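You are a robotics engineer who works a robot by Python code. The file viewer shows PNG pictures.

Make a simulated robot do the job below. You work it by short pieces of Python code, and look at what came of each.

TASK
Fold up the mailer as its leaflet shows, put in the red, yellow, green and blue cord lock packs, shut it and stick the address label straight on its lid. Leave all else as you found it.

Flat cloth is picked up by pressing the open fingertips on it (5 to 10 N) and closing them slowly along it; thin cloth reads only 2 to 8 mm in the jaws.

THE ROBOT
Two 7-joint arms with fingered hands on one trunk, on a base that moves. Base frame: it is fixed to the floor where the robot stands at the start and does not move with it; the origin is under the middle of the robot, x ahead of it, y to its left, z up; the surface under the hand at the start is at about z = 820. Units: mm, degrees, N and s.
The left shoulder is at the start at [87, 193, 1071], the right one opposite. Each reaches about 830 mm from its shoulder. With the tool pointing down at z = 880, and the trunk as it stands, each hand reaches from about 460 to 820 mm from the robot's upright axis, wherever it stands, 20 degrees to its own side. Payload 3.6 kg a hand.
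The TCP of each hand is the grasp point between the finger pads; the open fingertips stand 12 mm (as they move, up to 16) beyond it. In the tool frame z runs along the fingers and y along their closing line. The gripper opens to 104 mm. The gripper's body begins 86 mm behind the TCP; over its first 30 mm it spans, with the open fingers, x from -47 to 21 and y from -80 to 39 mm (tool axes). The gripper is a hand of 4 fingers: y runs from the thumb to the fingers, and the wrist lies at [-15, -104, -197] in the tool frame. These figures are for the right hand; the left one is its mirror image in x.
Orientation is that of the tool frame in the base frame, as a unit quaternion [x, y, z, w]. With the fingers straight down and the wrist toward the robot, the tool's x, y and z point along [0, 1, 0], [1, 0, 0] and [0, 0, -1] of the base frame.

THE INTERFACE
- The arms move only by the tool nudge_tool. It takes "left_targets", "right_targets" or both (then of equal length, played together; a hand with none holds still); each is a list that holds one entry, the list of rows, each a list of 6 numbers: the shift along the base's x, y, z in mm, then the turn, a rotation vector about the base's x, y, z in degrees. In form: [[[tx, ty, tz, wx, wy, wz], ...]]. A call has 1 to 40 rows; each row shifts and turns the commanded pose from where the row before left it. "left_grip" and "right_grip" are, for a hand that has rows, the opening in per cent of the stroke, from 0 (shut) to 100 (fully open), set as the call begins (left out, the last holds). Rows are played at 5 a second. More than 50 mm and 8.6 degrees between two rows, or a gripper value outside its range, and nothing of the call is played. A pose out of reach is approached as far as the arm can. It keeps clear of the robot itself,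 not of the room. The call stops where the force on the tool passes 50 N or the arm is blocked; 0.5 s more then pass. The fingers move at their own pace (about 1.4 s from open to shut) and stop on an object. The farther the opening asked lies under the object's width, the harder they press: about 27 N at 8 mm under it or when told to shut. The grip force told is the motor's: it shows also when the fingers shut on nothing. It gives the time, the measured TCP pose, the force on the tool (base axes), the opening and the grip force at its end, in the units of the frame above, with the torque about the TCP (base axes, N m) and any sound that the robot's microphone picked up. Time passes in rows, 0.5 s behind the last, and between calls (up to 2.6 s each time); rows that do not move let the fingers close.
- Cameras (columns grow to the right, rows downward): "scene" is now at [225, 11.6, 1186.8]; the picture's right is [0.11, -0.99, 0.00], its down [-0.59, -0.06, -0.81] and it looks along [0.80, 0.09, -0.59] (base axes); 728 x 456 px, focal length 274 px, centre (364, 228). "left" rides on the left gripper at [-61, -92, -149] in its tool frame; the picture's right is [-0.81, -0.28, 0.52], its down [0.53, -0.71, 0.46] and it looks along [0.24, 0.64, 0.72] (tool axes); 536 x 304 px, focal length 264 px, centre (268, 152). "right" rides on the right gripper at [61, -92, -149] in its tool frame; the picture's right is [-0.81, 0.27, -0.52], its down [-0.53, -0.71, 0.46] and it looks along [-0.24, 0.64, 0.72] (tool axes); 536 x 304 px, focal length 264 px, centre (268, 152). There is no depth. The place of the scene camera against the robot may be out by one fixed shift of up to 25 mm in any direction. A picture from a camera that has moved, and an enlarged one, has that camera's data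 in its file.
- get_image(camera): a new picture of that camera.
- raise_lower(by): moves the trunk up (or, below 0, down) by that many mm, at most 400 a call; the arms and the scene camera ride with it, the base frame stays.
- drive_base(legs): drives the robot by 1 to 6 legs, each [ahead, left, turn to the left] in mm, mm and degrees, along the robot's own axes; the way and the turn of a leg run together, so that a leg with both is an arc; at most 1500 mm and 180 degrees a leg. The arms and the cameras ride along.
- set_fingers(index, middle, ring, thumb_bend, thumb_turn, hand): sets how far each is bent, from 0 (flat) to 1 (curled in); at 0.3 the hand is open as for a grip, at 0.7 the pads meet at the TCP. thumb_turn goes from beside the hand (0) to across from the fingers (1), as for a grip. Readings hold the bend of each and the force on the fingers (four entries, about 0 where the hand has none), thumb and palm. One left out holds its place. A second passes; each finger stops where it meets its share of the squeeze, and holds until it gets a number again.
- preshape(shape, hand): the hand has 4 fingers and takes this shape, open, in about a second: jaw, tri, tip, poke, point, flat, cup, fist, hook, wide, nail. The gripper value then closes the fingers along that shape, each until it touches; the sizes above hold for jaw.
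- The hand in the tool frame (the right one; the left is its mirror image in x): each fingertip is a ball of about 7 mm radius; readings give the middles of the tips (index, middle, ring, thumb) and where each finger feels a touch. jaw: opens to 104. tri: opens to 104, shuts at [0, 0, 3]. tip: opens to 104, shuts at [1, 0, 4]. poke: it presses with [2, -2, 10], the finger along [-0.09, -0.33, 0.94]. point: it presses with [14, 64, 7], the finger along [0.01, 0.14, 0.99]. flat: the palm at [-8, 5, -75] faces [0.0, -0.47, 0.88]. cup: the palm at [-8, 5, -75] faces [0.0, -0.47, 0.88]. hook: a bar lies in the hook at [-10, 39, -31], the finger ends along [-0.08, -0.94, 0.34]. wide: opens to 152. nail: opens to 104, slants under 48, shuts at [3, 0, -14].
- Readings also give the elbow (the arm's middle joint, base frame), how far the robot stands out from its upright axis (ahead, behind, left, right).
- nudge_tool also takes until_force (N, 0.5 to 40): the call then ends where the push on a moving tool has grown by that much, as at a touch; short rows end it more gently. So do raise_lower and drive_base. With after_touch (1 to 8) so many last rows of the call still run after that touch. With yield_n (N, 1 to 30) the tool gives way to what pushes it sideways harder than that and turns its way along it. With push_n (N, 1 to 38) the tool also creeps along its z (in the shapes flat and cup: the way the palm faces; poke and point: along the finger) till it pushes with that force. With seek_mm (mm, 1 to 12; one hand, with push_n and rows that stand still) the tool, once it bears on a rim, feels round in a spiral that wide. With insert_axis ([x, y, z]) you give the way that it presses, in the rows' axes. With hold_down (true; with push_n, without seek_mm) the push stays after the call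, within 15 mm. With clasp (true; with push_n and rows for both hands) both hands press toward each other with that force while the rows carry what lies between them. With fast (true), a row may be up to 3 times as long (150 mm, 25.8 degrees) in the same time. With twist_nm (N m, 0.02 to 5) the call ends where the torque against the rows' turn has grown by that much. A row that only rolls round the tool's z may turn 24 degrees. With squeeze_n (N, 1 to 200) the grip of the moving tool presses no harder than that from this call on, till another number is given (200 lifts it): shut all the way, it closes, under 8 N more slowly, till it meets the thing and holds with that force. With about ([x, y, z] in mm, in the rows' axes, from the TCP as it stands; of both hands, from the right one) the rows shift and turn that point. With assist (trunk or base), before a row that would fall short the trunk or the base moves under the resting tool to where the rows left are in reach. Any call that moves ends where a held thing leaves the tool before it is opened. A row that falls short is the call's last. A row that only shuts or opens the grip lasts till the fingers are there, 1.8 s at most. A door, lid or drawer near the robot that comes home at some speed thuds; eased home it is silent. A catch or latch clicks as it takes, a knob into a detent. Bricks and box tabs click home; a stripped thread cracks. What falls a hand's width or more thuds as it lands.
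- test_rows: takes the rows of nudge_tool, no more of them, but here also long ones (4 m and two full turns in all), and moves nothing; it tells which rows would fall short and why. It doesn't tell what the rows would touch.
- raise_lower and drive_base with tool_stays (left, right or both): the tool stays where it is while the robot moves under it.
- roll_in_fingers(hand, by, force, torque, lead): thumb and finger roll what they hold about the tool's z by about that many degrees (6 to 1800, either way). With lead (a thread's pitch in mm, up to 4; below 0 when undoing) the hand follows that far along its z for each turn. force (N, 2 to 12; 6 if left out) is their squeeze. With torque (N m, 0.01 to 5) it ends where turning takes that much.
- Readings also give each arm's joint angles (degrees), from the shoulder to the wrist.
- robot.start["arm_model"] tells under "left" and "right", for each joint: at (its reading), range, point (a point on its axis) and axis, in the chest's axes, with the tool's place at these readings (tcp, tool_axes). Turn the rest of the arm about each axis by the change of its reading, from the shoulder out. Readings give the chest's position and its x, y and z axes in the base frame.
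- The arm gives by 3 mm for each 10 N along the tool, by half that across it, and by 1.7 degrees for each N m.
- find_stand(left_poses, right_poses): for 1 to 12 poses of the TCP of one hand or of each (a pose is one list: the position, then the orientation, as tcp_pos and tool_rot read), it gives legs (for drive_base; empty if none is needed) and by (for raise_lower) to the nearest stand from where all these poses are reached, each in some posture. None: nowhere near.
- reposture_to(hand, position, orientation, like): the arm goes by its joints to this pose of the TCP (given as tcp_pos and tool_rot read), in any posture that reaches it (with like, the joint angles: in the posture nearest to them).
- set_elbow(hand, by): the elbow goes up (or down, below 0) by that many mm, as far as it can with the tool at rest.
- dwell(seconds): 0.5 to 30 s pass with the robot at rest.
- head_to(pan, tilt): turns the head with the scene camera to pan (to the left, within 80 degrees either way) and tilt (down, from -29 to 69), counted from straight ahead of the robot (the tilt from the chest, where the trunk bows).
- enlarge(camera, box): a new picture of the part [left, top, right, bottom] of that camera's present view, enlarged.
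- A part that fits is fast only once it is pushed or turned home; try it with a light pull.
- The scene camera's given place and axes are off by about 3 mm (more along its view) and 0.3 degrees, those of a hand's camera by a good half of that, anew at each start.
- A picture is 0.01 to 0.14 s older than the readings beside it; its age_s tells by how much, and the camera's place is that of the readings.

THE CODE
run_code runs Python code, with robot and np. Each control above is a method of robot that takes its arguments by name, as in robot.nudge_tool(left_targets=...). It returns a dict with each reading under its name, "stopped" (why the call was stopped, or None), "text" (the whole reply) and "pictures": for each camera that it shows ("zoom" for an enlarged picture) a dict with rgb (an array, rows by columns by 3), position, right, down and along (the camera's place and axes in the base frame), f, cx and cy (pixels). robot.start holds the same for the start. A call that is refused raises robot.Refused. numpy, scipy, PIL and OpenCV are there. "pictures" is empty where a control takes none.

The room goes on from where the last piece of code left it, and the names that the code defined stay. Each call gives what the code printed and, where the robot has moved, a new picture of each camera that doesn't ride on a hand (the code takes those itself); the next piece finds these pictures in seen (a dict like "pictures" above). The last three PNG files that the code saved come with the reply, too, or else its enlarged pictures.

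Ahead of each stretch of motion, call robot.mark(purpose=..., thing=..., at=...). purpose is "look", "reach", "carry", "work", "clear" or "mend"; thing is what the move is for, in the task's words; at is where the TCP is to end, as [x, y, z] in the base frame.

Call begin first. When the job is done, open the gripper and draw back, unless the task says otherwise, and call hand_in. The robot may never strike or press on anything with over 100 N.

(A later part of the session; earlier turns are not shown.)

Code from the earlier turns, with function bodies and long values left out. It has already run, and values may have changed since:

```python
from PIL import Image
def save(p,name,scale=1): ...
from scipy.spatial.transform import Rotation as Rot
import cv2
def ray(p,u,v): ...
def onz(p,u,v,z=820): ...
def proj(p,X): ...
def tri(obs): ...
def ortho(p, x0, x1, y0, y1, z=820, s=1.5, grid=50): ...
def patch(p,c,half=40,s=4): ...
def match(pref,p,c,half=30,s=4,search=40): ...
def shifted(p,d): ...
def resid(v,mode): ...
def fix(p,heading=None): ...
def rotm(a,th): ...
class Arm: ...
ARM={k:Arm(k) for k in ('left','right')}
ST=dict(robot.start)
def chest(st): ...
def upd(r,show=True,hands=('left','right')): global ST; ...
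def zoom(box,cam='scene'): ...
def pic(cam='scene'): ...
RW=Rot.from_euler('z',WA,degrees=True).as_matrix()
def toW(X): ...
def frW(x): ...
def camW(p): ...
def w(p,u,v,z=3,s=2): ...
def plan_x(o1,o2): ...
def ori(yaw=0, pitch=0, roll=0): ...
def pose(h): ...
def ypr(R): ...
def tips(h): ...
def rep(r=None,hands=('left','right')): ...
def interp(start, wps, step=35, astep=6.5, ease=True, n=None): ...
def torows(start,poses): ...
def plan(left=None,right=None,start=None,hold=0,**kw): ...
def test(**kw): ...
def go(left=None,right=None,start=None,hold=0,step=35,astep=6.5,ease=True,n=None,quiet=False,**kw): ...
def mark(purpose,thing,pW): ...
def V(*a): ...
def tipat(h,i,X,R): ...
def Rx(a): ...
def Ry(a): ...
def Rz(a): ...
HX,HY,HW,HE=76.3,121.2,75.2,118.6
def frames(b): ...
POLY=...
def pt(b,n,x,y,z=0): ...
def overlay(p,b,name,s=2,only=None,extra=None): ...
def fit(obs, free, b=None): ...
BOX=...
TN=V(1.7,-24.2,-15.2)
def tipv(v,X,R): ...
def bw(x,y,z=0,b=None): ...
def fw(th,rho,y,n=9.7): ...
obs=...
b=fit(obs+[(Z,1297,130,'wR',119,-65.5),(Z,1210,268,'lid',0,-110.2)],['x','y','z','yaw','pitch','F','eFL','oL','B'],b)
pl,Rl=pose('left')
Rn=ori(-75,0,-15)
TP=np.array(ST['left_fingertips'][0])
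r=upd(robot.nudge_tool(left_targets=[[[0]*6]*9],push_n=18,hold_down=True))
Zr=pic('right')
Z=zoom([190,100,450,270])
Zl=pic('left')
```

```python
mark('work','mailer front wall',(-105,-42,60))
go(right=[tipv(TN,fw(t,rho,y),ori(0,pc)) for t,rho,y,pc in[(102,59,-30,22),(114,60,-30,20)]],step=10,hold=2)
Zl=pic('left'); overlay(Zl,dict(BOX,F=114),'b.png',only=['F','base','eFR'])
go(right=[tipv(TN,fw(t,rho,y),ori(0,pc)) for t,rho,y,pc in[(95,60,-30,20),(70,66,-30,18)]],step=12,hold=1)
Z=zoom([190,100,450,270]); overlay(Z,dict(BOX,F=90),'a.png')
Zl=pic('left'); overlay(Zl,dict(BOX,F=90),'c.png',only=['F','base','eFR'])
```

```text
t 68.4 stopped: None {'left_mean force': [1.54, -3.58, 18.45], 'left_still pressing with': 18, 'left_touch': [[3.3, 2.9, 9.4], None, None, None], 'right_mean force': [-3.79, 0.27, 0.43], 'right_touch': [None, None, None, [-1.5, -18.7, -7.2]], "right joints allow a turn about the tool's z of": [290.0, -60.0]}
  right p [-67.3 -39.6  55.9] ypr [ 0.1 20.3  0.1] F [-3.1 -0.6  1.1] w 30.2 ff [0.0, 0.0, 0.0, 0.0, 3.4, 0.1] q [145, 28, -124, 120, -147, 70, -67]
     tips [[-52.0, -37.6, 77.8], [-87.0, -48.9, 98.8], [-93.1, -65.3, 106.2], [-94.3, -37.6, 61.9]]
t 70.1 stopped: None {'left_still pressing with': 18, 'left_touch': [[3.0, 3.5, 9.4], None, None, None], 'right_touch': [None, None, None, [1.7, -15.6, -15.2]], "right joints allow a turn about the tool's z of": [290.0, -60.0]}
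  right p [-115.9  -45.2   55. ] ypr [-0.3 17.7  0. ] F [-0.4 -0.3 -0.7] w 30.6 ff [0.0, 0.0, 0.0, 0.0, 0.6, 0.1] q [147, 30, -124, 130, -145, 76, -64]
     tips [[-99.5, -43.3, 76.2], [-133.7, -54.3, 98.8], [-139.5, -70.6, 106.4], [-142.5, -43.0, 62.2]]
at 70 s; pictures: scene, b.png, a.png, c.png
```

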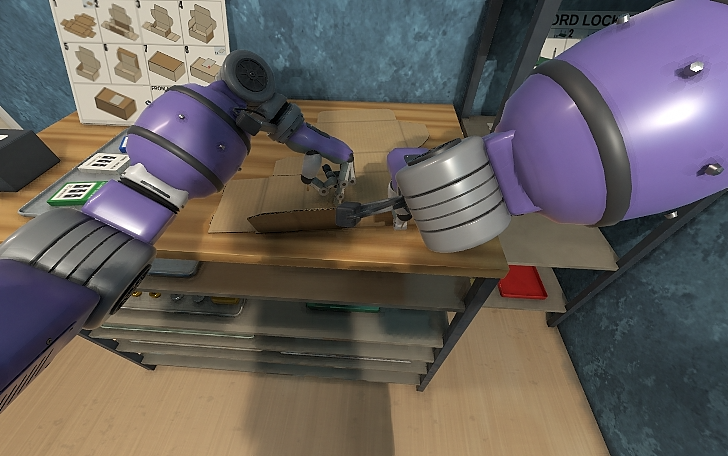

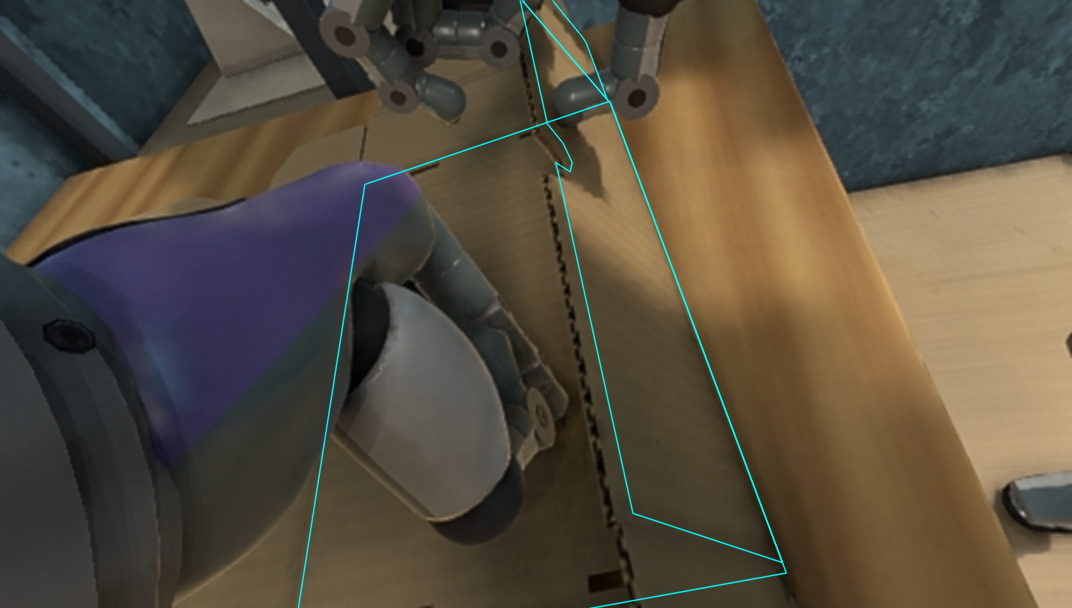

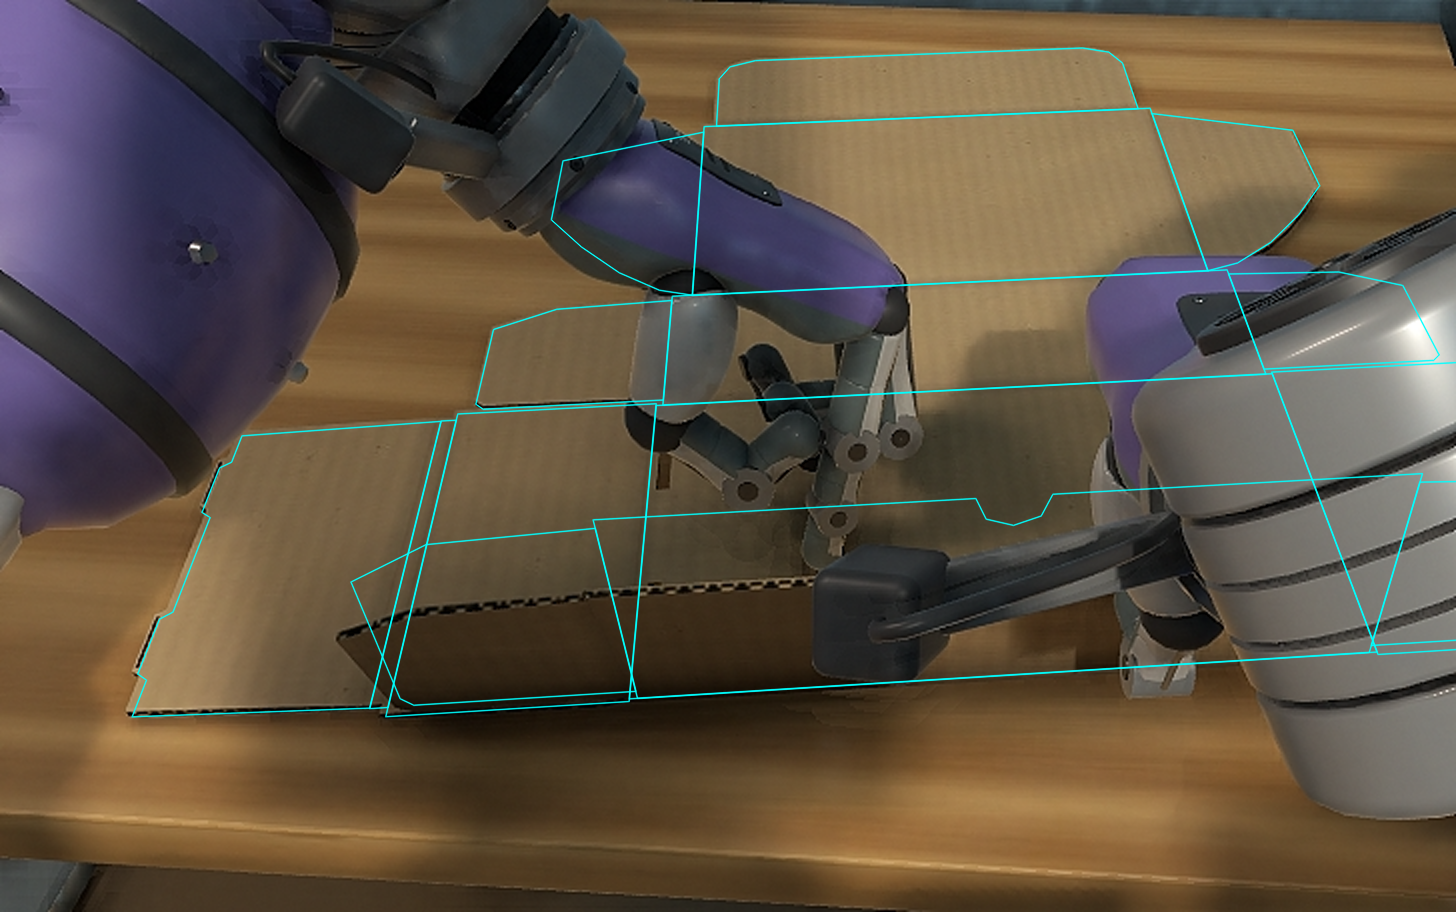

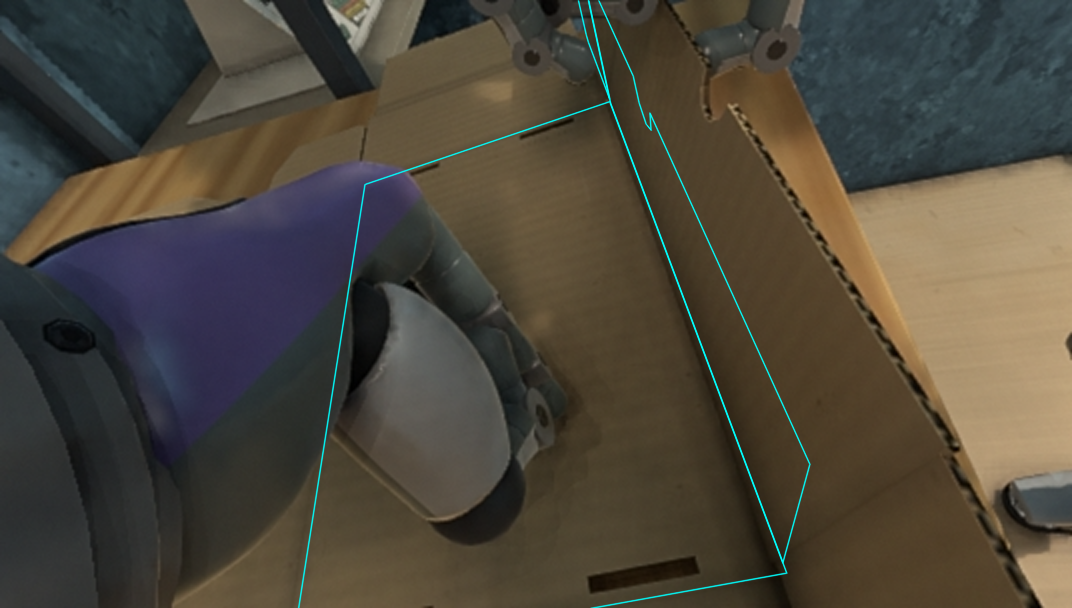

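```python
mark('work','mailer floor',(-10,62,13))
pl,Rl=pose('left'); Rn=ori(-72,0,-10)
go(left=[(pl+V(2,0,13),Rl),tipv(TP,bw(30,68,22),Rn),tipv(TP,bw(32,68,14),Rn)],step=22,quiet=True)
r=upd(robot.nudge_tool(left_targets=[[[0]*6]*5],push_n=14,hold_down=True)); rep(r)
mark('work','mailer front wall',(-30,-38,35))
go(right=[tipv(TN,fw(t,rho,y),ori(0,pc)) for t,rho,y,pc in[(85,60,-30,18),(100,59,-30,18),(115,59,-30,17),(130,59,-30,15),(143,59,-30,12),(155,59,-30,10)]],step=15,hold=2)
Zl=pic('left'); overlay(Zl,dict(BOX,F=155),'b.png',only=['F','base','eFR'])
Z=zoom([190,100,450,270]); overlay(Z,dict(BOX,F=155),'a.png')
```

```text
t 72.6 stopped: None {'left_mean force': [-4.4, -1.39, 13.67], 'left_still pressing with': 14, 'left_touch': [[3.3, -0.7, 7.2], None, None, None], 'right_mean force': [0.3, 0.04, -0.65], 'right_touch': [None, None, None, [2.5, -15.4, -15.9]], "left joints allow a turn about the tool's z of": [20.0, -150.0]}
  left p [-12.3  69.8  11.4] ypr [-71.7  -0.5 -10.3] F [-5.3 -1.6 15.5] w 0.0 ff [15.3, 0.0, 0.0, 0.0, 0.1, 0.1] q [99, 15, -40, 54, 77, -87, -43]
     tips [[-16.0, 71.7, 10.4], [3.1, 78.5, 56.4], [18.5, 87.0, 61.1], [-13.3, 74.0, 53.0]]
  right p [-116.1  -44.9   54.6] ypr [-0.3 17.7 -0.1] F [-0.5  1.  -0.7] w 30.4 ff [0.0, 0.1, 0.1, 0.1, 0.4, 0.0] q [147, 30, -124, 130, -145, 76, -64]
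     tips [[-99.8, -43.0, 75.8], [-133.9, -53.9, 98.4], [-139.8, -70.2, 106.1], [-142.8, -42.7, 61.8]]
t 75.2 stopped: None {'left_mean force': [3.62, 3.95, 15.94], 'left_still pressing with': 14, 'left_touch': [[2.3, 4.3, 9.7], None, None, None], 'right_mean force': [-9.87, -2.81, 11.37], 'right_touch': [None, None, None, [-2.7, -18.2, -8.7]], "right joints allow a turn about the tool's z of": [150.0, -40.0]}
  right p [-38.6 -39.4  32. ] ypr [ 0.   9.9 -0.1] F [-8.7 -4.4 12.7] w 31.8 ff [0.0, 0.1, 0.0, 0.0, 16.0, 0.0] q [143, 26, -123, 106, -133, 59, -80]
     tips [[-19.5, -37.4, 50.7], [-50.2, -48.5, 77.8], [-54.9, -64.8, 86.3], [-65.0, -38.2, 43.5]]
at 75 s; pictures: scene, b.png, a.png
```

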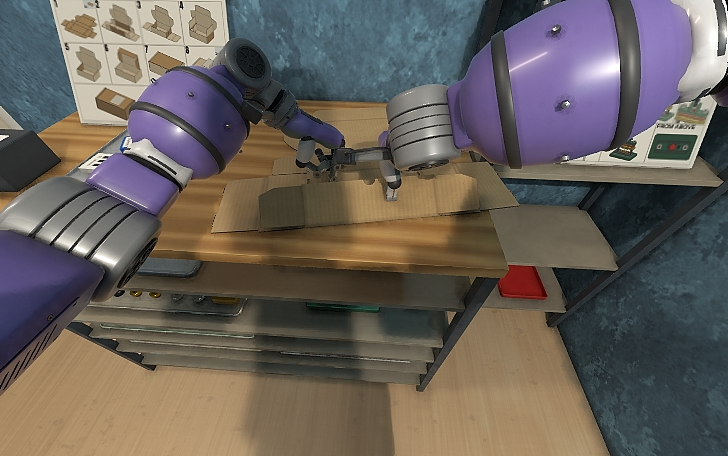

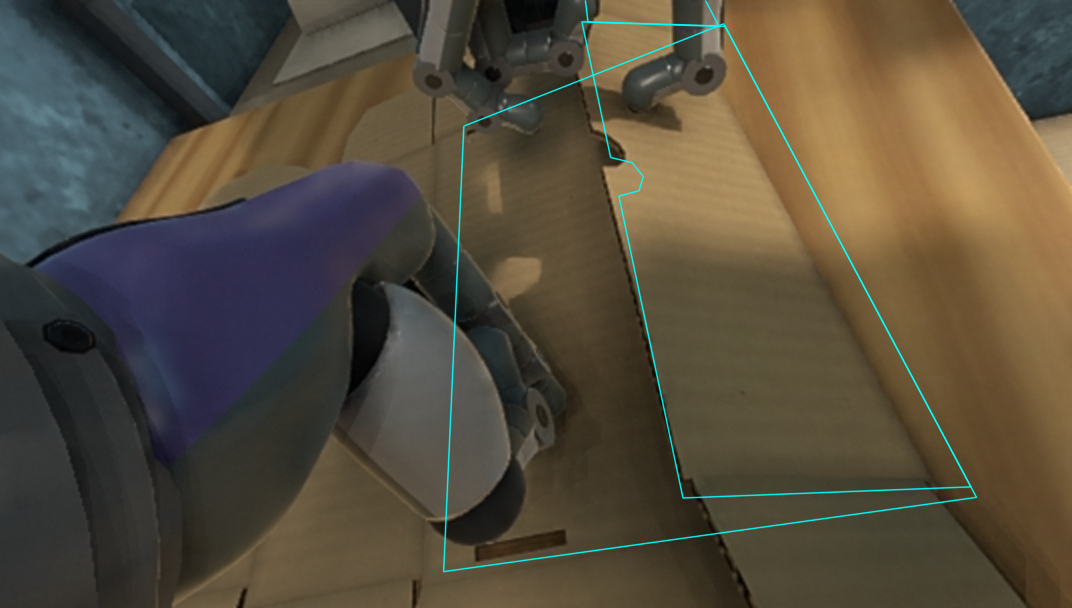

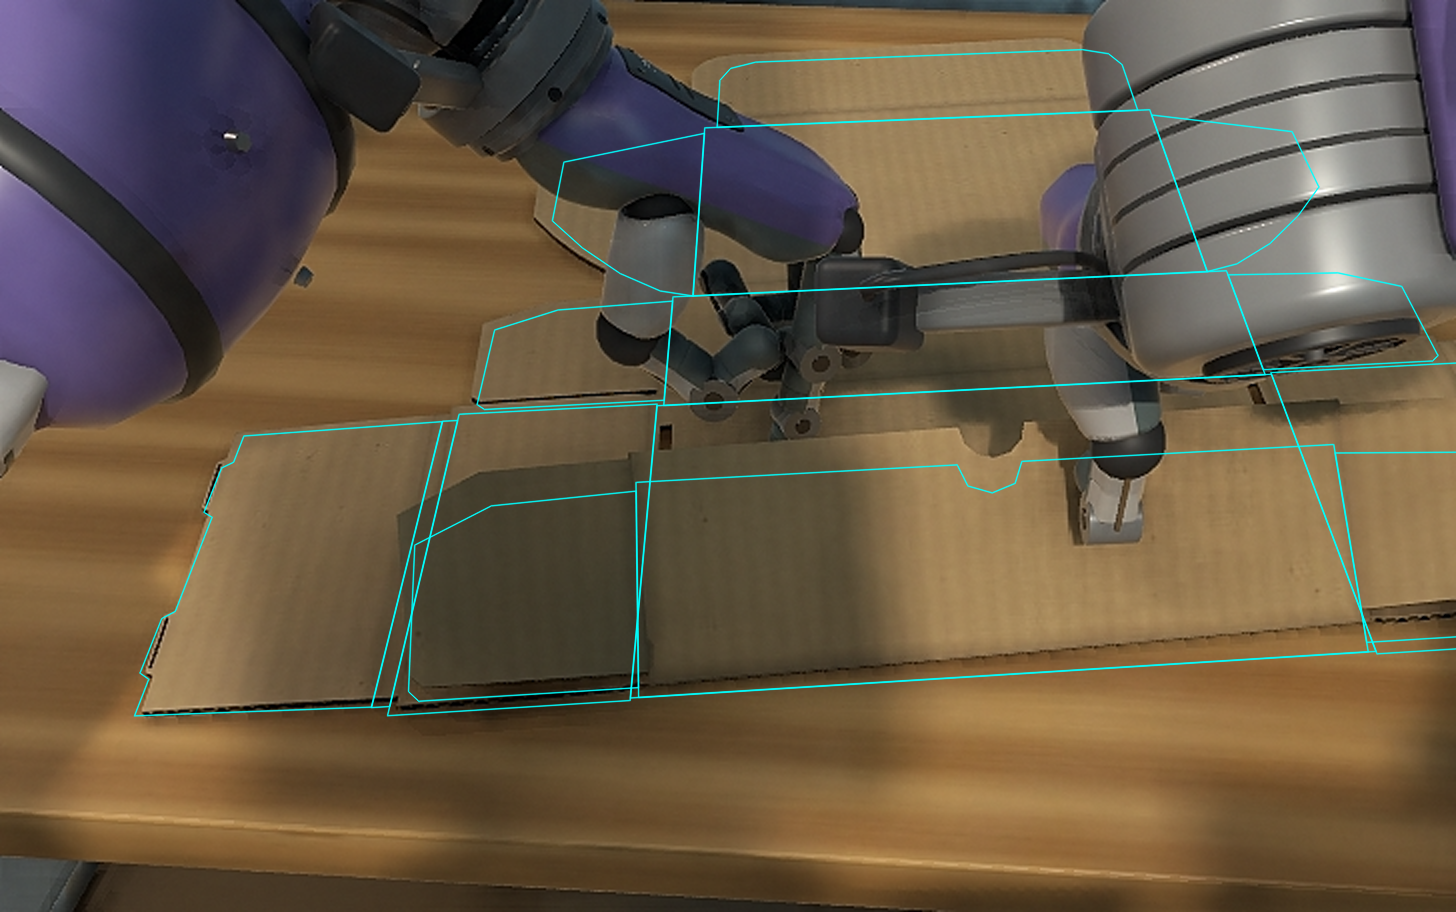

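```python
b=fit([(Z,142,711,'iL',-70.7,73.8),(Z,398,704,'oL',-77.4,75.8),(Z,472,400,'eBL',6.7,72.3),(Z,629,452,'F',-HW,HE),(Z,959,428,'F',-HW,11),(Z,1023,422,'F',-HW,-11),(Z,1338,400,'F',-HW,-HE),(Z,1364,606,'eFR',-3.3,0,-2.7),(Zl,603,167,'F',-HW,11),(Zl,692,478,'F',-HW,HE)],['x','y','yaw','F'],dict(BOX,F=145))
BOX.update(x=b['x'],y=b['y'],yaw=b['yaw'])
mark('clear','mailer front wall',(-115,-45,60))
go(right=[tipv(TN,fw(t,rho,y),ori(0,pc)) for t,rho,y,pc in[(130,60,-30,13),(112,60,-30,15),(95,62,-30,16),(74,66,-30,18)]],step=16,hold=2)
Z=zoom([190,100,520,270]); overlay(Z,dict(BOX,F=90),'a.png')
Zl=pic('left'); overlay(Zl,dict(BOX,F=90),'c.png',only=['F','base','eFR'])
```

```text
{'x': np.float64(-28.3), 'y': np.float64(-3.3), 'yaw': np.float64(6.3), 'F': np.float64(141.3)} res mm [0.3, 0.6, -0.2, 0.7, -0.7, -0.5, -0.1, -0.1, -0.5, -0.3, 0.1, 0.1, 0.2, -0.5, 0.2, 0.9, 0.7, -0.3, -1.8, -0.2]
t 77.1 stopped: None {'left_mean force': [1.05, 0.37, 14.69], 'left_still pressing with': 14, 'left_touch': [[2.2, 3.1, 8.9], None, None, None], 'right_mean force': [-0.19, 0.3, -0.05], "right joints allow a turn about the tool's z of": [290.0, -60.0]}
  right p [-98.1 -46.6  48.5] ypr [-0.  18.2  0. ] F [-0.8  0.6 -0.2] w 30.8 ff [0.0, 0.1, 0.0, 0.0, 0.0, 0.1] q [145, 30, -124, 126, -147, 74, -66]
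     tips [[-82.0, -44.6, 69.8], [-116.2, -55.9, 92.1], [-122.1, -72.2, 99.7], [-126.3, -45.3, 55.4]]
at 77 s; pictures: scene, a.png, c.png
```

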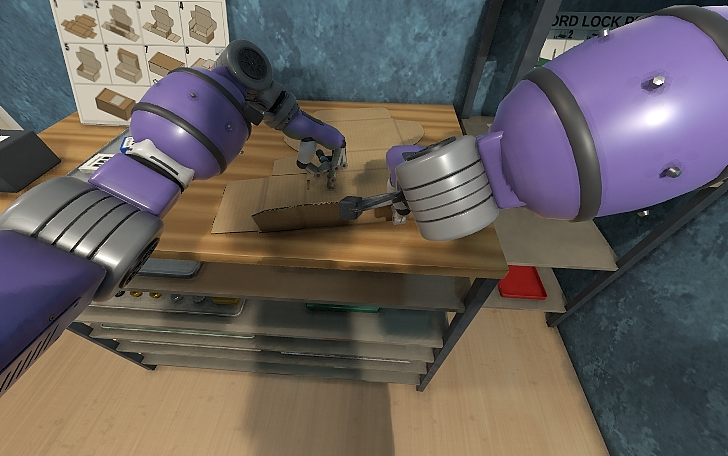

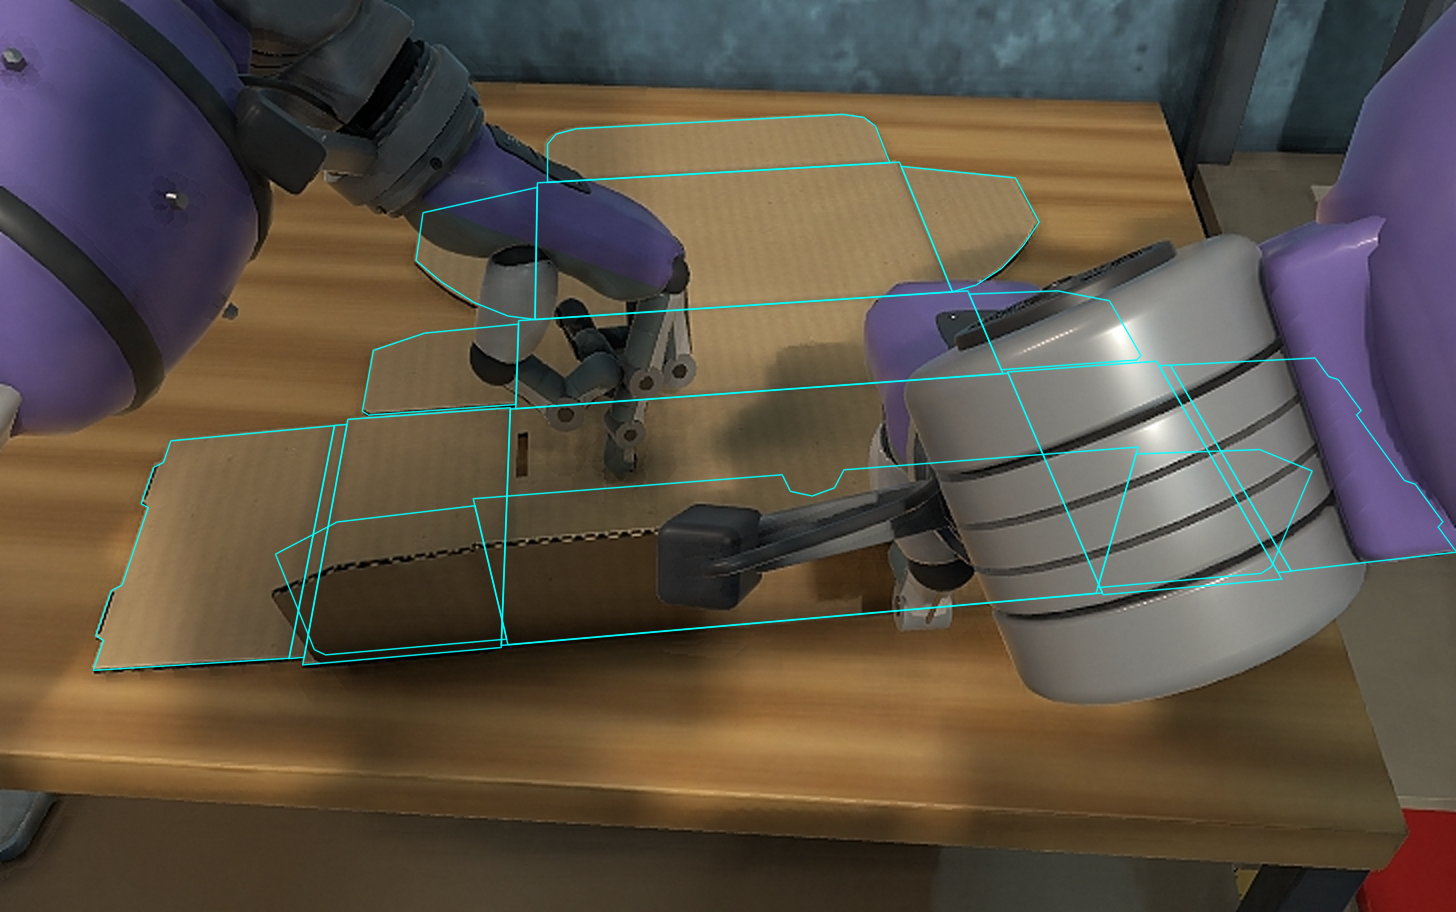

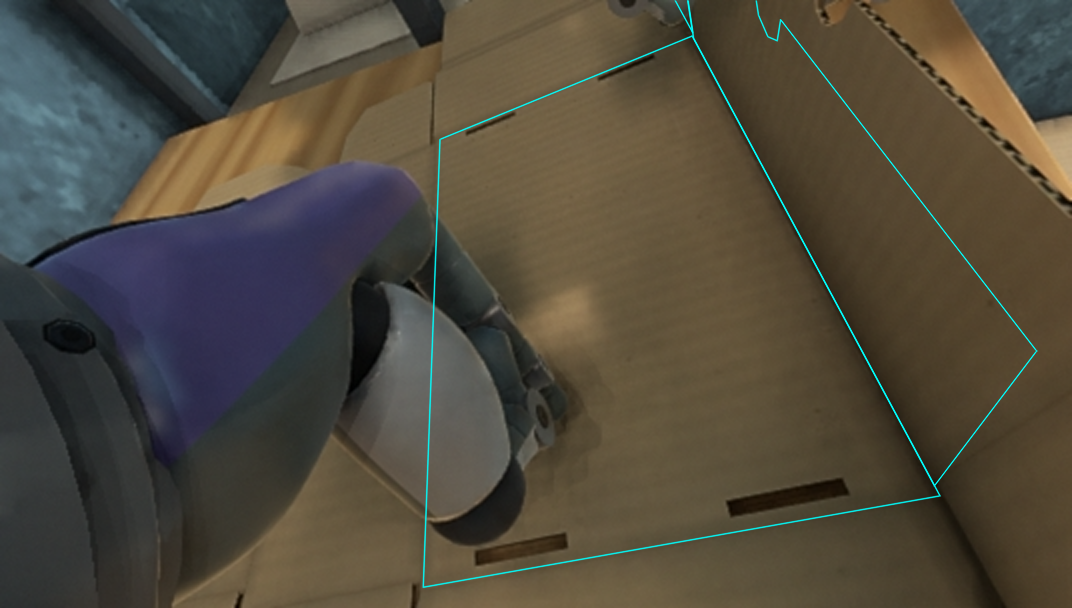

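```python
b=fit([(Z,478,544,'F',-HW,HE),(Z,272,592,'eFL',-57,72),(Z,328,567,'eFL',-69.5,47.5),(Zl,853,0,'F',-HW,11)],['F','eFL'],dict(BOX,F=75))
BOX.update(F=b['F'])
```

```text
{'F': np.float64(75.2), 'eFL': np.float64(-1.8)} res mm [-2.0, -0.8, -0.6, 0.2, 1.7, -0.4, 0.6, -0.5]
at 77 s; pictures: none, as the robot has not moved
```

```python
def chestW():
    c,Rc=chest(ST); return toW(c),RW.T@Rc
def ikW(h,p,R,q=None):
    c,Rc=chestW(); q=ST[h+'_joint angles'] if q is None else q
    q,e=ARM[h].ik(Rc.T@(p-c),Rc.T@R,q); t,Rt,Ps,As=ARM[h].fk(q)
    return q,e,c+Ps@Rc.T,As@Rc.T
SHAPES={'point':[[14,64,0],[-9,-4,-47],[-26,-7,-55],[3,-5,-38]],'poke':[[3,1.2,2.9],[-9,-4,-47],[-26,-7,-55],[6,-3,-41]]}
def jawtips(wd): g=wd/2+7; return [[6,g,3],[-11,g,4],[-28,g+1,0],[0,-g,2]]
def spheres(h,p,R,shape,q=None):
    # rough ball model of hand and forearm; returns centres, radii, names
    T=np.array(SHAPES[shape] if isinstance(shape,str) else shape,float); out=[]
    def seg(a,b,r,n,k=4):
        for f in np.linspace(0,1,k): out.append((np.array(a,float)*(1-f)+np.array(b,float)*f,r,n))
    for i,x in enumerate((9,-11,-31)):
        m=V(x,33,-70); d=T[i]-m; L=np.linalg.norm(d); nrm=V(0,d[2],-d[1])/L; bul=np.sqrt(max(0,43**2-(L/2)**2))*.8
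        pip=m+d*.45+nrm*bul; dip=m+d*.8+nrm*bul*.65
        seg(m,pip,8.5,'f%d'%i); seg(pip,dip,8,'f%d'%i,3); seg(dip,T[i],7,'t%d'%i,3)
        seg(V(x,25,-78),V(-15+(x+11)*.6,-40,-110),17,'palm',6)
    c=V(0,-32,-85); d=T[3]-c; L=np.linalg.norm(d); nrm=V(0,-d[2],d[1])/L; bul=np.sqrt(max(0,48**2-(L/2)**2))*.8
    mp=c+d*.42+nrm*bul; ip=c+d*.78+nrm*bul*.7
    seg(c,mp,15,'th');seg(mp,ip,9,'th');seg(ip,T[3],7.5,'t3',3)
    seg((-15,-52,-128),(-15,-75,-158),36,'flange',3); seg((61,-92,-149),(68,-104,-162),17,'cam',2); seg((50,-95,-155),(0,-75,-150),9,'cam',4)
    C=np.array([o[0] for o in out]); 
    if h=='left': C[:,0]*=-1
    C=list(p+C@R.T); r=[o[1] for o in out]; n=[o[2] for o in out]
    q,e,Ps,As=ikW(h,p,R,q)
    for k in(-15,15): C.append(Ps[5]+As[5]*k); r.append(46); n.append('wrist')
    for f,rr in((.25,50),(.42,66),(.55,60),(.8,45),(1,55)): C.append(Ps[5]+(Ps[3]-Ps[5])*f); r.append(rr); n.append('arm')
    return np.array(C),np.array(r,float),n,q,e
from matplotlib.path import Path as MPath
def dpanel(C,o,R,P):
    L=(C-o)@R; P=np.array(P,float); ins=MPath(P).contains_points(L[:,:2])
    A=P;Bq=np.roll(P,-1,0);AB=Bq-A; t=np.clip(((L[:,None,:2]-A)*AB).sum(-1)/(AB**2).sum(-1),0,1)
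    d2=np.linalg.norm(L[:,None,:2]-A-t[...,None]*AB,axis=-1).min(1); d2[ins]=0
    return np.hypot(d2,np.maximum(np.abs(L[:,2]+1.3)-1.3,0))
def dbox(C,lo,hi,yaw=0,o=(0,0,0)):
    L=(C-np.array(o))@Rz(yaw); return np.linalg.norm(np.maximum(np.maximum(np.array(lo)-L,L-np.array(hi)),0),axis=1)
ENV={'table':((0,0,-30),(578,1130,0),-4.35,(-207.3,-213.7,0)),'post':((0,-35,-800),(35,0,340),-4.35,(66,-270,0)),'rack':((10,-700,-800),(330,-30,340),-4.35,(66,-270,0)),'leaflet':((0,0,0),(180,450,300),-4.35,(225,322,0)),'tray':((0,0,0),(325,245,22),-4.35,(-100,385,0))}
def clear(h,p,R,shape,b=None,lim=12,q=None,other=None,tag=''):
    C,r,n,q,e=spheres(h,p,R,shape,q); res={}
    def add(k,d):
        for nm in set(n):
            m=min(x for x,y in zip(d,n) if y==nm)
            if m<lim: res[nm+'/'+k]=int(round(m))
    if b is not None:
        for k,(o,Rp) in frames(b).items(): add(k,dpanel(C,o,Rp,POLY[k])-r)
    for k,a in ENV.items(): add(k,dbox(C,*a)-r)
    if other is not None: add('other',(np.linalg.norm(C[:,None]-other[0][None],axis=-1)-other[1][None]).min(1)-r)
    print(tag,h[0],'p',np.round(p).astype(int).tolist(),'q',np.round(q).astype(int).tolist(),'IKERR %.0f'%e if e>1 else '',dict(sorted(res.items(),key=lambda x:x[1])))
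    return q
def zy(z,y):
    z=np.array(z,float);z/=np.linalg.norm(z);y=np.array(y,float);y=y-z*(y@z);y/=np.linalg.norm(y);return np.array([np.cross(y,z),y,z]).T
def side(yaw,el,psi,h='left'):
    # tool z points along yaw, el below level; psi 0 = palm down, 90 = handshake, 180 = palm up
    return ori(yaw,90-el)@Rz(-psi if h=='left' else psi)
print(side(-90,0,90).T)
PT=V(-14,64,0)
B1=dict(BOX,x=-90,y=0)
def lidpt(b,t,y,n=9.7): return pt(b,'lid',t,y,-n)
q=None
for th,psi,el,yw in[(10,150,5,-72),(30,135,5,-76),(60,115,5,-80),(90,90,8,-84),(115,70,10,-84),(140,55,10,-84)]:
    b=dict(B1,B=th,lid=8); R=side(yw,el,psi); p,_=tipv(PT,lidpt(b,68,135),R); q=clear('left',p,R,'point',b,q=q,tag=str(th))
```

```text
Traceback (most recent call last):
  File "code48", line 31, in <module>
    from matplotlib.path import Path as MPath
ModuleNotFoundError: No module named 'matplotlib'
at 77 s; pictures: none, as the robot has not moved
```

```python
def inpoly(Q,P):
    A=P;Bq=np.roll(P,-1,0); x=Q[:,0:1];y=Q[:,1:2]
    c=((A[:,1]>y)!=(Bq[:,1]>y))&(x<(Bq[:,0]-A[:,0])*(y-A[:,1])/(Bq[:,1]-A[:,1]+1e-12)+A[:,0]); return c.sum(1)%2==1
def dpanel(C,o,R,P):
    L=(C-o)@R; P=np.array(P,float); ins=inpoly(L[:,:2],P)
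    A=P;Bq=np.roll(P,-1,0);AB=Bq-A; t=np.clip(((L[:,None,:2]-A)*AB).sum(-1)/(AB**2).sum(-1),0,1)
    d2=np.linalg.norm(L[:,None,:2]-A-t[...,None]*AB,axis=-1).min(1); d2[ins]=0
    return np.hypot(d2,np.maximum(np.abs(L[:,2]+1.3)-1.3,0))
def dbox(C,lo,hi,yaw=0,o=(0,0,0)):
    L=(C-np.array(o))@Rz(yaw); return np.linalg.norm(np.maximum(np.maximum(np.array(lo)-L,L-np.array(hi)),0),axis=1)
ENV={'table':((0,0,-30),(578,1130,0),-4.35,(-207.3,-213.7,0)),'post':((0,-35,-800),(35,0,340),-4.35,(66,-270,0)),'rack':((10,-700,-800),(330,-30,340),-4.35,(66,-270,0)),'leaflet':((0,0,0),(180,450,300),-4.35,(225,322,0)),'tray':((0,0,0),(325,245,22),-4.35,(-100,385,0))}
def clear(h,p,R,shape,b=None,lim=12,q=None,other=None,tag=''):
    C,r,n,q,e=spheres(h,p,R,shape,q); res={}
    def add(k,d):
        for nm in set(n):
            m=min(x for x,y in zip(d,n) if y==nm)
            if m<lim: res[nm+'/'+k]=int(round(m))
    if b is not None:
        for k,(o,Rp) in frames(b).items(): add(k,dpanel(C,o,Rp,POLY[k])-r)
    for k,a in ENV.items(): add(k,dbox(C,*a)-r)
    if other is not None: add('other',(np.linalg.norm(C[:,None]-other[0][None],axis=-1)-other[1][None]).min(1)-r)
    print(tag,h[0],'p',np.round(p).astype(int).tolist(),'q',np.round(q).astype(int).tolist(),'IKERR %.0f'%e if e>1 else '',' '.join('%s:%d'%x for x in sorted(res.items(),key=lambda x:x[1])))
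    return q
def zy(z,y):
    z=np.array(z,float);z/=np.linalg.norm(z);y=np.array(y,float);y=y-z*(y@z);y/=np.linalg.norm(y);return np.array([np.cross(y,z),y,z]).T
def side(yaw,el,psi,h='left'):
    # tool z points along yaw, el below level; psi 0 = palm down, 90 = handshake, 180 = palm up
    return ori(yaw,90-el)@Rz(-psi if h=='left' else psi)
print(side(-90,0,90).T)
PT=V(-14,64,0)
B1=dict(BOX,x=-90,y=0)
def lidpt(b,t,y,n=9.7): return pt(b,'lid',t,y,-n)
q=None
for th,psi,el,yw in[(15,150,5,-72),(30,135,5,-76),(60,115,5,-80),(90,90,8,-84),(115,70,10,-84),(140,55,10,-84)]:
    b=dict(B1,B=th,lid=8); R=side(yw,el,psi); p,_=tipv(PT,lidpt(b,68,135),R); q=clear('left',p,R,'point',b,q=q,tag=str(th))
# check the ball model against the picture
S=pic(); im=cv2.resize(S['rgb'].astype(np.uint8),None,fx=2,fy=2); c=camW(S)
for h,sh in(('left','poke'),('right',ST['right_fingertips'])):
    C,r,n,_,_=spheres(h,*pose(h),sh)
    for X,rr in zip(C,r):
        d=(X-c['position'])@c['along']
        if d>30: cv2.circle(im,tuple(int(x) for x in proj(c,X)*2),int(rr*c['f']*2/d),(0,255,0),1)
Image.fromarray(im).save('a.png')
```

```text
[[ 0.  0. -1.]
 [ 1.  0.  0.]
 [ 0. -1. -0.]]
15 l p [69, 140, 88] q [83, 28, -23, 73, 70, -69, 106]  f0/wL:-6 t0/wL:0
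30 l p [42, 140, 110] q [77, 31, -21, 85, 71, -63, 96]  f0/wL:-5 t0/wL:0
60 l p [-20, 138, 142] q [65, 38, -15, 103, 73, -54, 85]  f0/wL:-5 t0/wL:0
90 l p [-93, 138, 133] q [48, 42, -8, 115, 85, -39, 53]  f0/wL:-2 t0/wL:0
115 l p [-145, 136, 99] q [33, 35, 0, 117, 104, -36, 9]  t0/wL:0 f0/wL:1
140 l p [-183, 134, 48] q [25, 22, 7, 111, 117, -50, -26]  t3/eFL:-4 t0/wL:0 f0/wL:2 t1/eFL:4 th/eFL:6 palm/iL:11 t2/eFL:12
at 77 s; pictures: a.png
```

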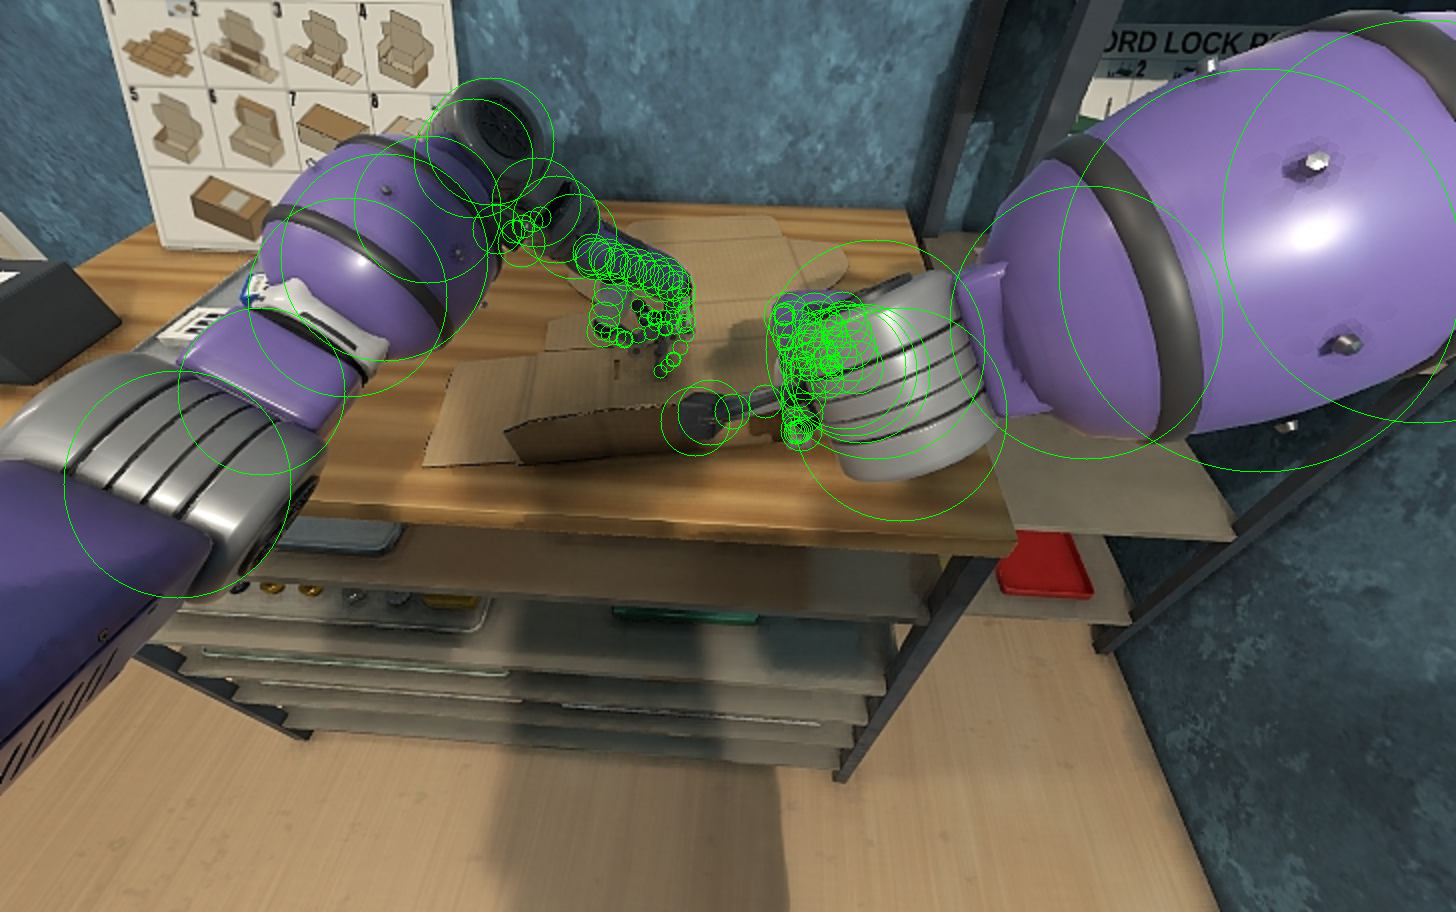

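```python
mark('reach','mailer front wall',(-125,28,60))
pl,Rl=pose('left'); pr,Rr_=pose('right')
Rg=ori(BOX['yaw'],15)@Rot.from_euler('y',-22,degrees=True).as_matrix()
print(ypr(Rg),Rg.T)
G=pt(BOX,'F',-50,42,-1.3); print(G)
clear('right',G,Rg,jawtips(4),BOX); 
Rl2=side(-72,30,70)
go(left=[(pl+V(-5,10,45),Rl),(V(10,190,130),Rl2)],right=[(pr+V(2,2,25),Rr_),(G+Rg@V(0,0,-52),Rg)],step=45,astep=7.5)
r=upd(robot.preshape(shape='jaw',hand='right')); r=upd(robot.preshape(shape='point',hand='left')); rep(r); print(ST['left_fingertips'])
Z=zoom([130,40,520,284]); overlay(Z,BOX,'a.png')
```

```text
[  0.3  16.1 -21.2] [[-0.   0.9 -0.4]
 [ 1.   0.1  0.3]
 [ 0.3 -0.3 -0.9]]
[-122.7   28.5   50.7]
 r p [-123, 29, 51] q [146, 4, -120, 114, -128, 89, -75]  t3/F:0 t1/F:1 t0/F:1 t2/F:2
t 80.5 stopped: None {"left joints allow a turn about the tool's z of": [90.0, -150.0], "right joints allow a turn about the tool's z of": [80.0, -70.0]}
  left p [  8.3 189.6 122.6] ypr [-18.4  30.5 -54.5] F [-0.1  0.1  0.1] w 0.0 ff [0.1, 0.0, 0.1, 0.0, 0.0, 0.0] q [65, 33, -6, 96, 72, -52, 28]
     tips [[8.5, 186.2, 122.9], [-5.9, 233.2, 137.8], [-8.1, 248.0, 127.6], [-6.8, 219.7, 146.3]]
  right p [-136.8   50.    98.4] ypr [  0.2  16.2 -21.3] F [-0.6 -0.1  0.2] w 30.8 ff [0.1, 0.0, 0.0, 0.0, 0.1, 0.0] q [150, 3, -113, 114, -120, 92, -78]
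     tips [[-119.9, 59.5, 117.0], [-153.4, 57.5, 143.0], [-159.0, 45.1, 156.2], [-163.8, 54.0, 104.6]]
t 83.1 stopped: None {}
  left p [  8.4 189.3 122.5] ypr [-18.3  30.4 -54.5] F [0.3 1.  0.1] w 0.0 ff [0.0, 0.0, 0.0, 0.1, 0.0, 0.0] q [65, 33, -6, 96, 72, -52, 28]
     tips [[66.4, 190.4, 153.0], [-10.6, 236.7, 138.4], [-11.0, 248.3, 127.7], [29.1, 205.9, 161.9]]
  right p [-136.9   49.9   98.3] ypr [  0.2  16.2 -21.3] F [-0.7  0.4 -1.2] w 95.4 ff [0.0, 0.0, 0.0, 0.0, 0.0, 0.1] q [150, 3, -113, 114, -120, 92, -78]
     tips [[-80.2, 60.6, 108.6], [-78.3, 44.3, 114.1], [-79.4, 31.2, 123.4], [-193.6, 43.3, 83.0]]
[[-13.7, 64.1, -1.1], [9.7, -7.6, -52.0], [24.8, -9.7, -56.3], [-19.2, 33.2, -28.0]]
at 83 s; pictures: scene, a.png
```

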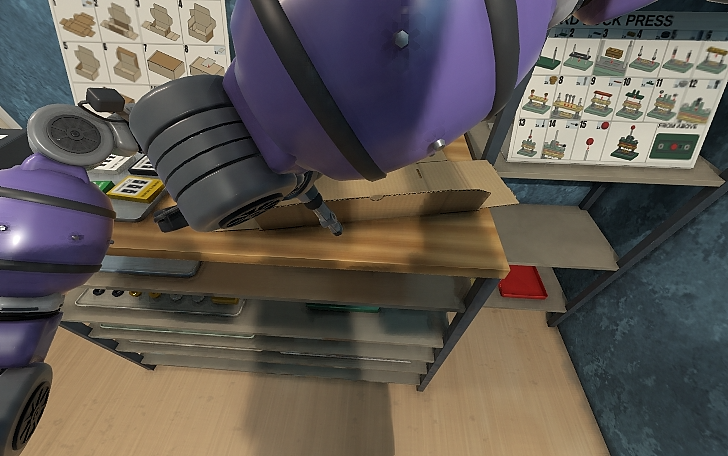

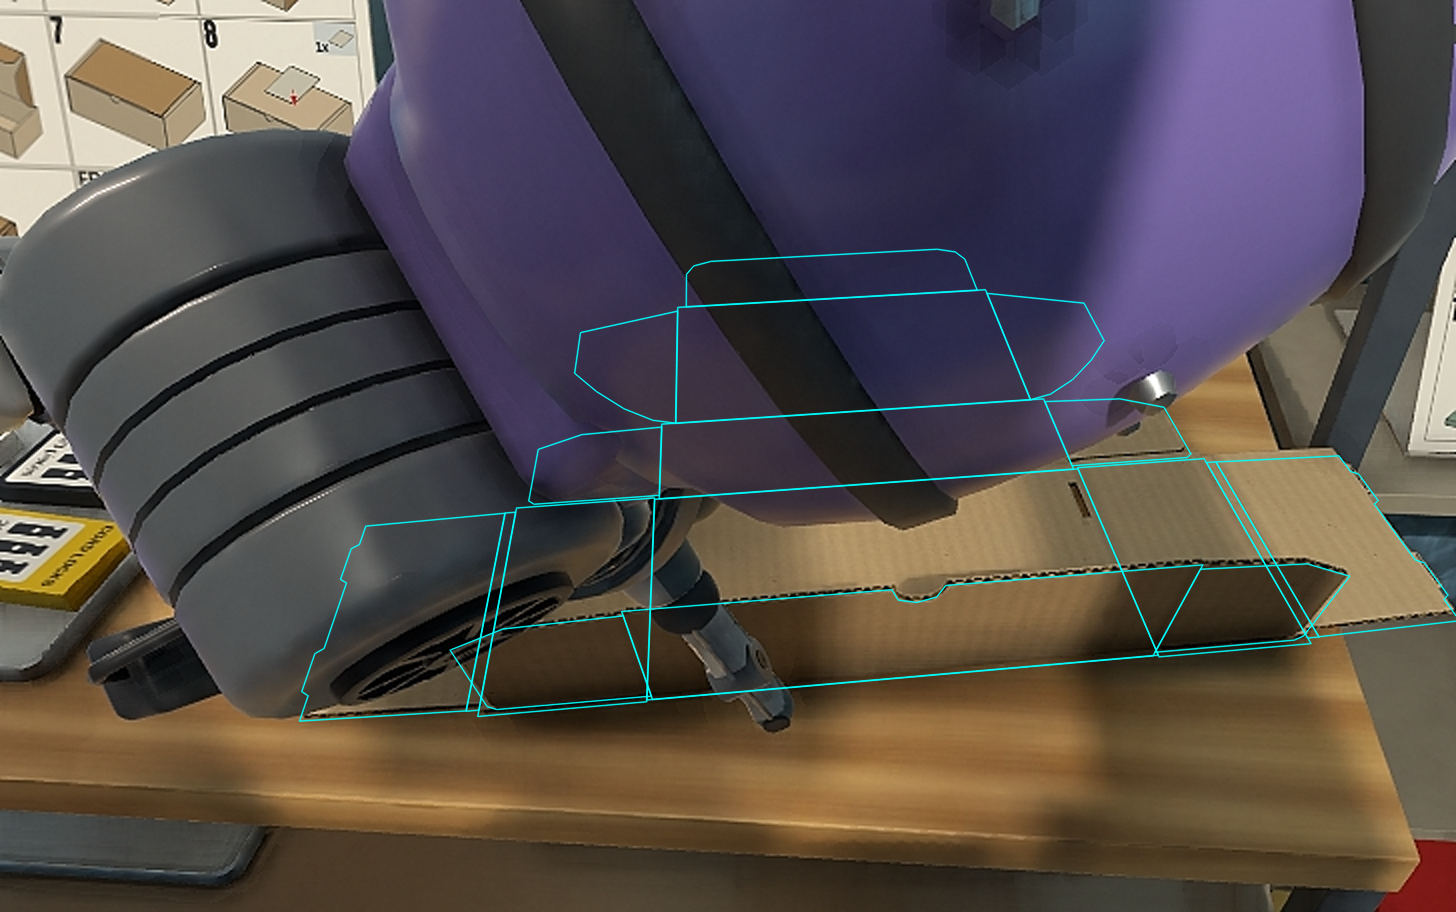

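```python
SHAPES['point']=[[13.7,64.1,-1.1],[-9.7,-7.6,-52],[-24.8,-9.7,-56.3],[19.2,33.2,-28]]; PT=V(-13.7,64.1,-1.1)
Rg=ori(BOX['yaw'],15)@Rot.from_euler('y',22,degrees=True).as_matrix()
G=pt(BOX,'F',-52,48,-1.3)
clear('right',G,Rg,jawtips(4),BOX)
mark('reach','mailer front wall',G)
go(right=[(G+V(-8,-4,28),ori(BOX['yaw'],15)@Rot.from_euler('y',10,degrees=True).as_matrix()),(G,Rg)],right_grip=25,astep=7.5)
r=upd(robot.nudge_tool(right_targets=[[[0]*6]],right_grip=0,squeeze_n=18)); rep(r,['right']); print(ST['right_finger_force'])
Z=zoom([130,40,520,284]); overlay(Z,BOX,'a.png')
```

```text
r p [-124, 34, 53] q [135, 36, -115, 127, -155, 56, -62]  t3/F:0 t1/F:1 t0/F:1 t2/F:2
t 86.3 stopped: None {"right joints allow a turn about the tool's z of": [300.0, -120.0]}
  right p [-126.5   32.8   54.1] ypr [12.4 16.  21.1] F [ 0.6 -0.5  0.2] w 27.4 ff [0.0, 0.0, 0.1, 0.0, 0.1, 0.0] q [130, 38, -109, 127, -155, 58, -67]
     tips [[-107.9, 42.1, 58.0], [-104.2, 26.6, 51.9], [-100.9, 9.4, 49.9], [-146.2, 32.3, 46.1]]
t 88.3 stopped: None {'left_mean force': [-0.04, 0.0, -0.03], 'right_mean force': [0.16, 0.07, 0.39], 'right_touch': [[4.7, -2.0, 4.3], [-11.7, -0.7, 4.4], [-28.7, 0.8, 2.1], [0.4, -4.8, 2.2]], "right joints allow a turn about the tool's z of": [300.0, -120.0]}
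  right p [-126.3   32.9   54.4] ypr [12.6 16.3 21. ] F [0.9 0.6 1.8] w 0.4 ff [7.3, 5.2, 3.5, 0.0, 14.9, 0.0] q [130, 38, -110, 127, -155, 58, -67]
     tips [[-123.7, 39.6, 54.7], [-119.4, 23.7, 47.2], [-115.0, 9.4, 44.8], [-135.1, 33.0, 50.0]]
17.5
at 88 s; pictures: scene, a.png
```

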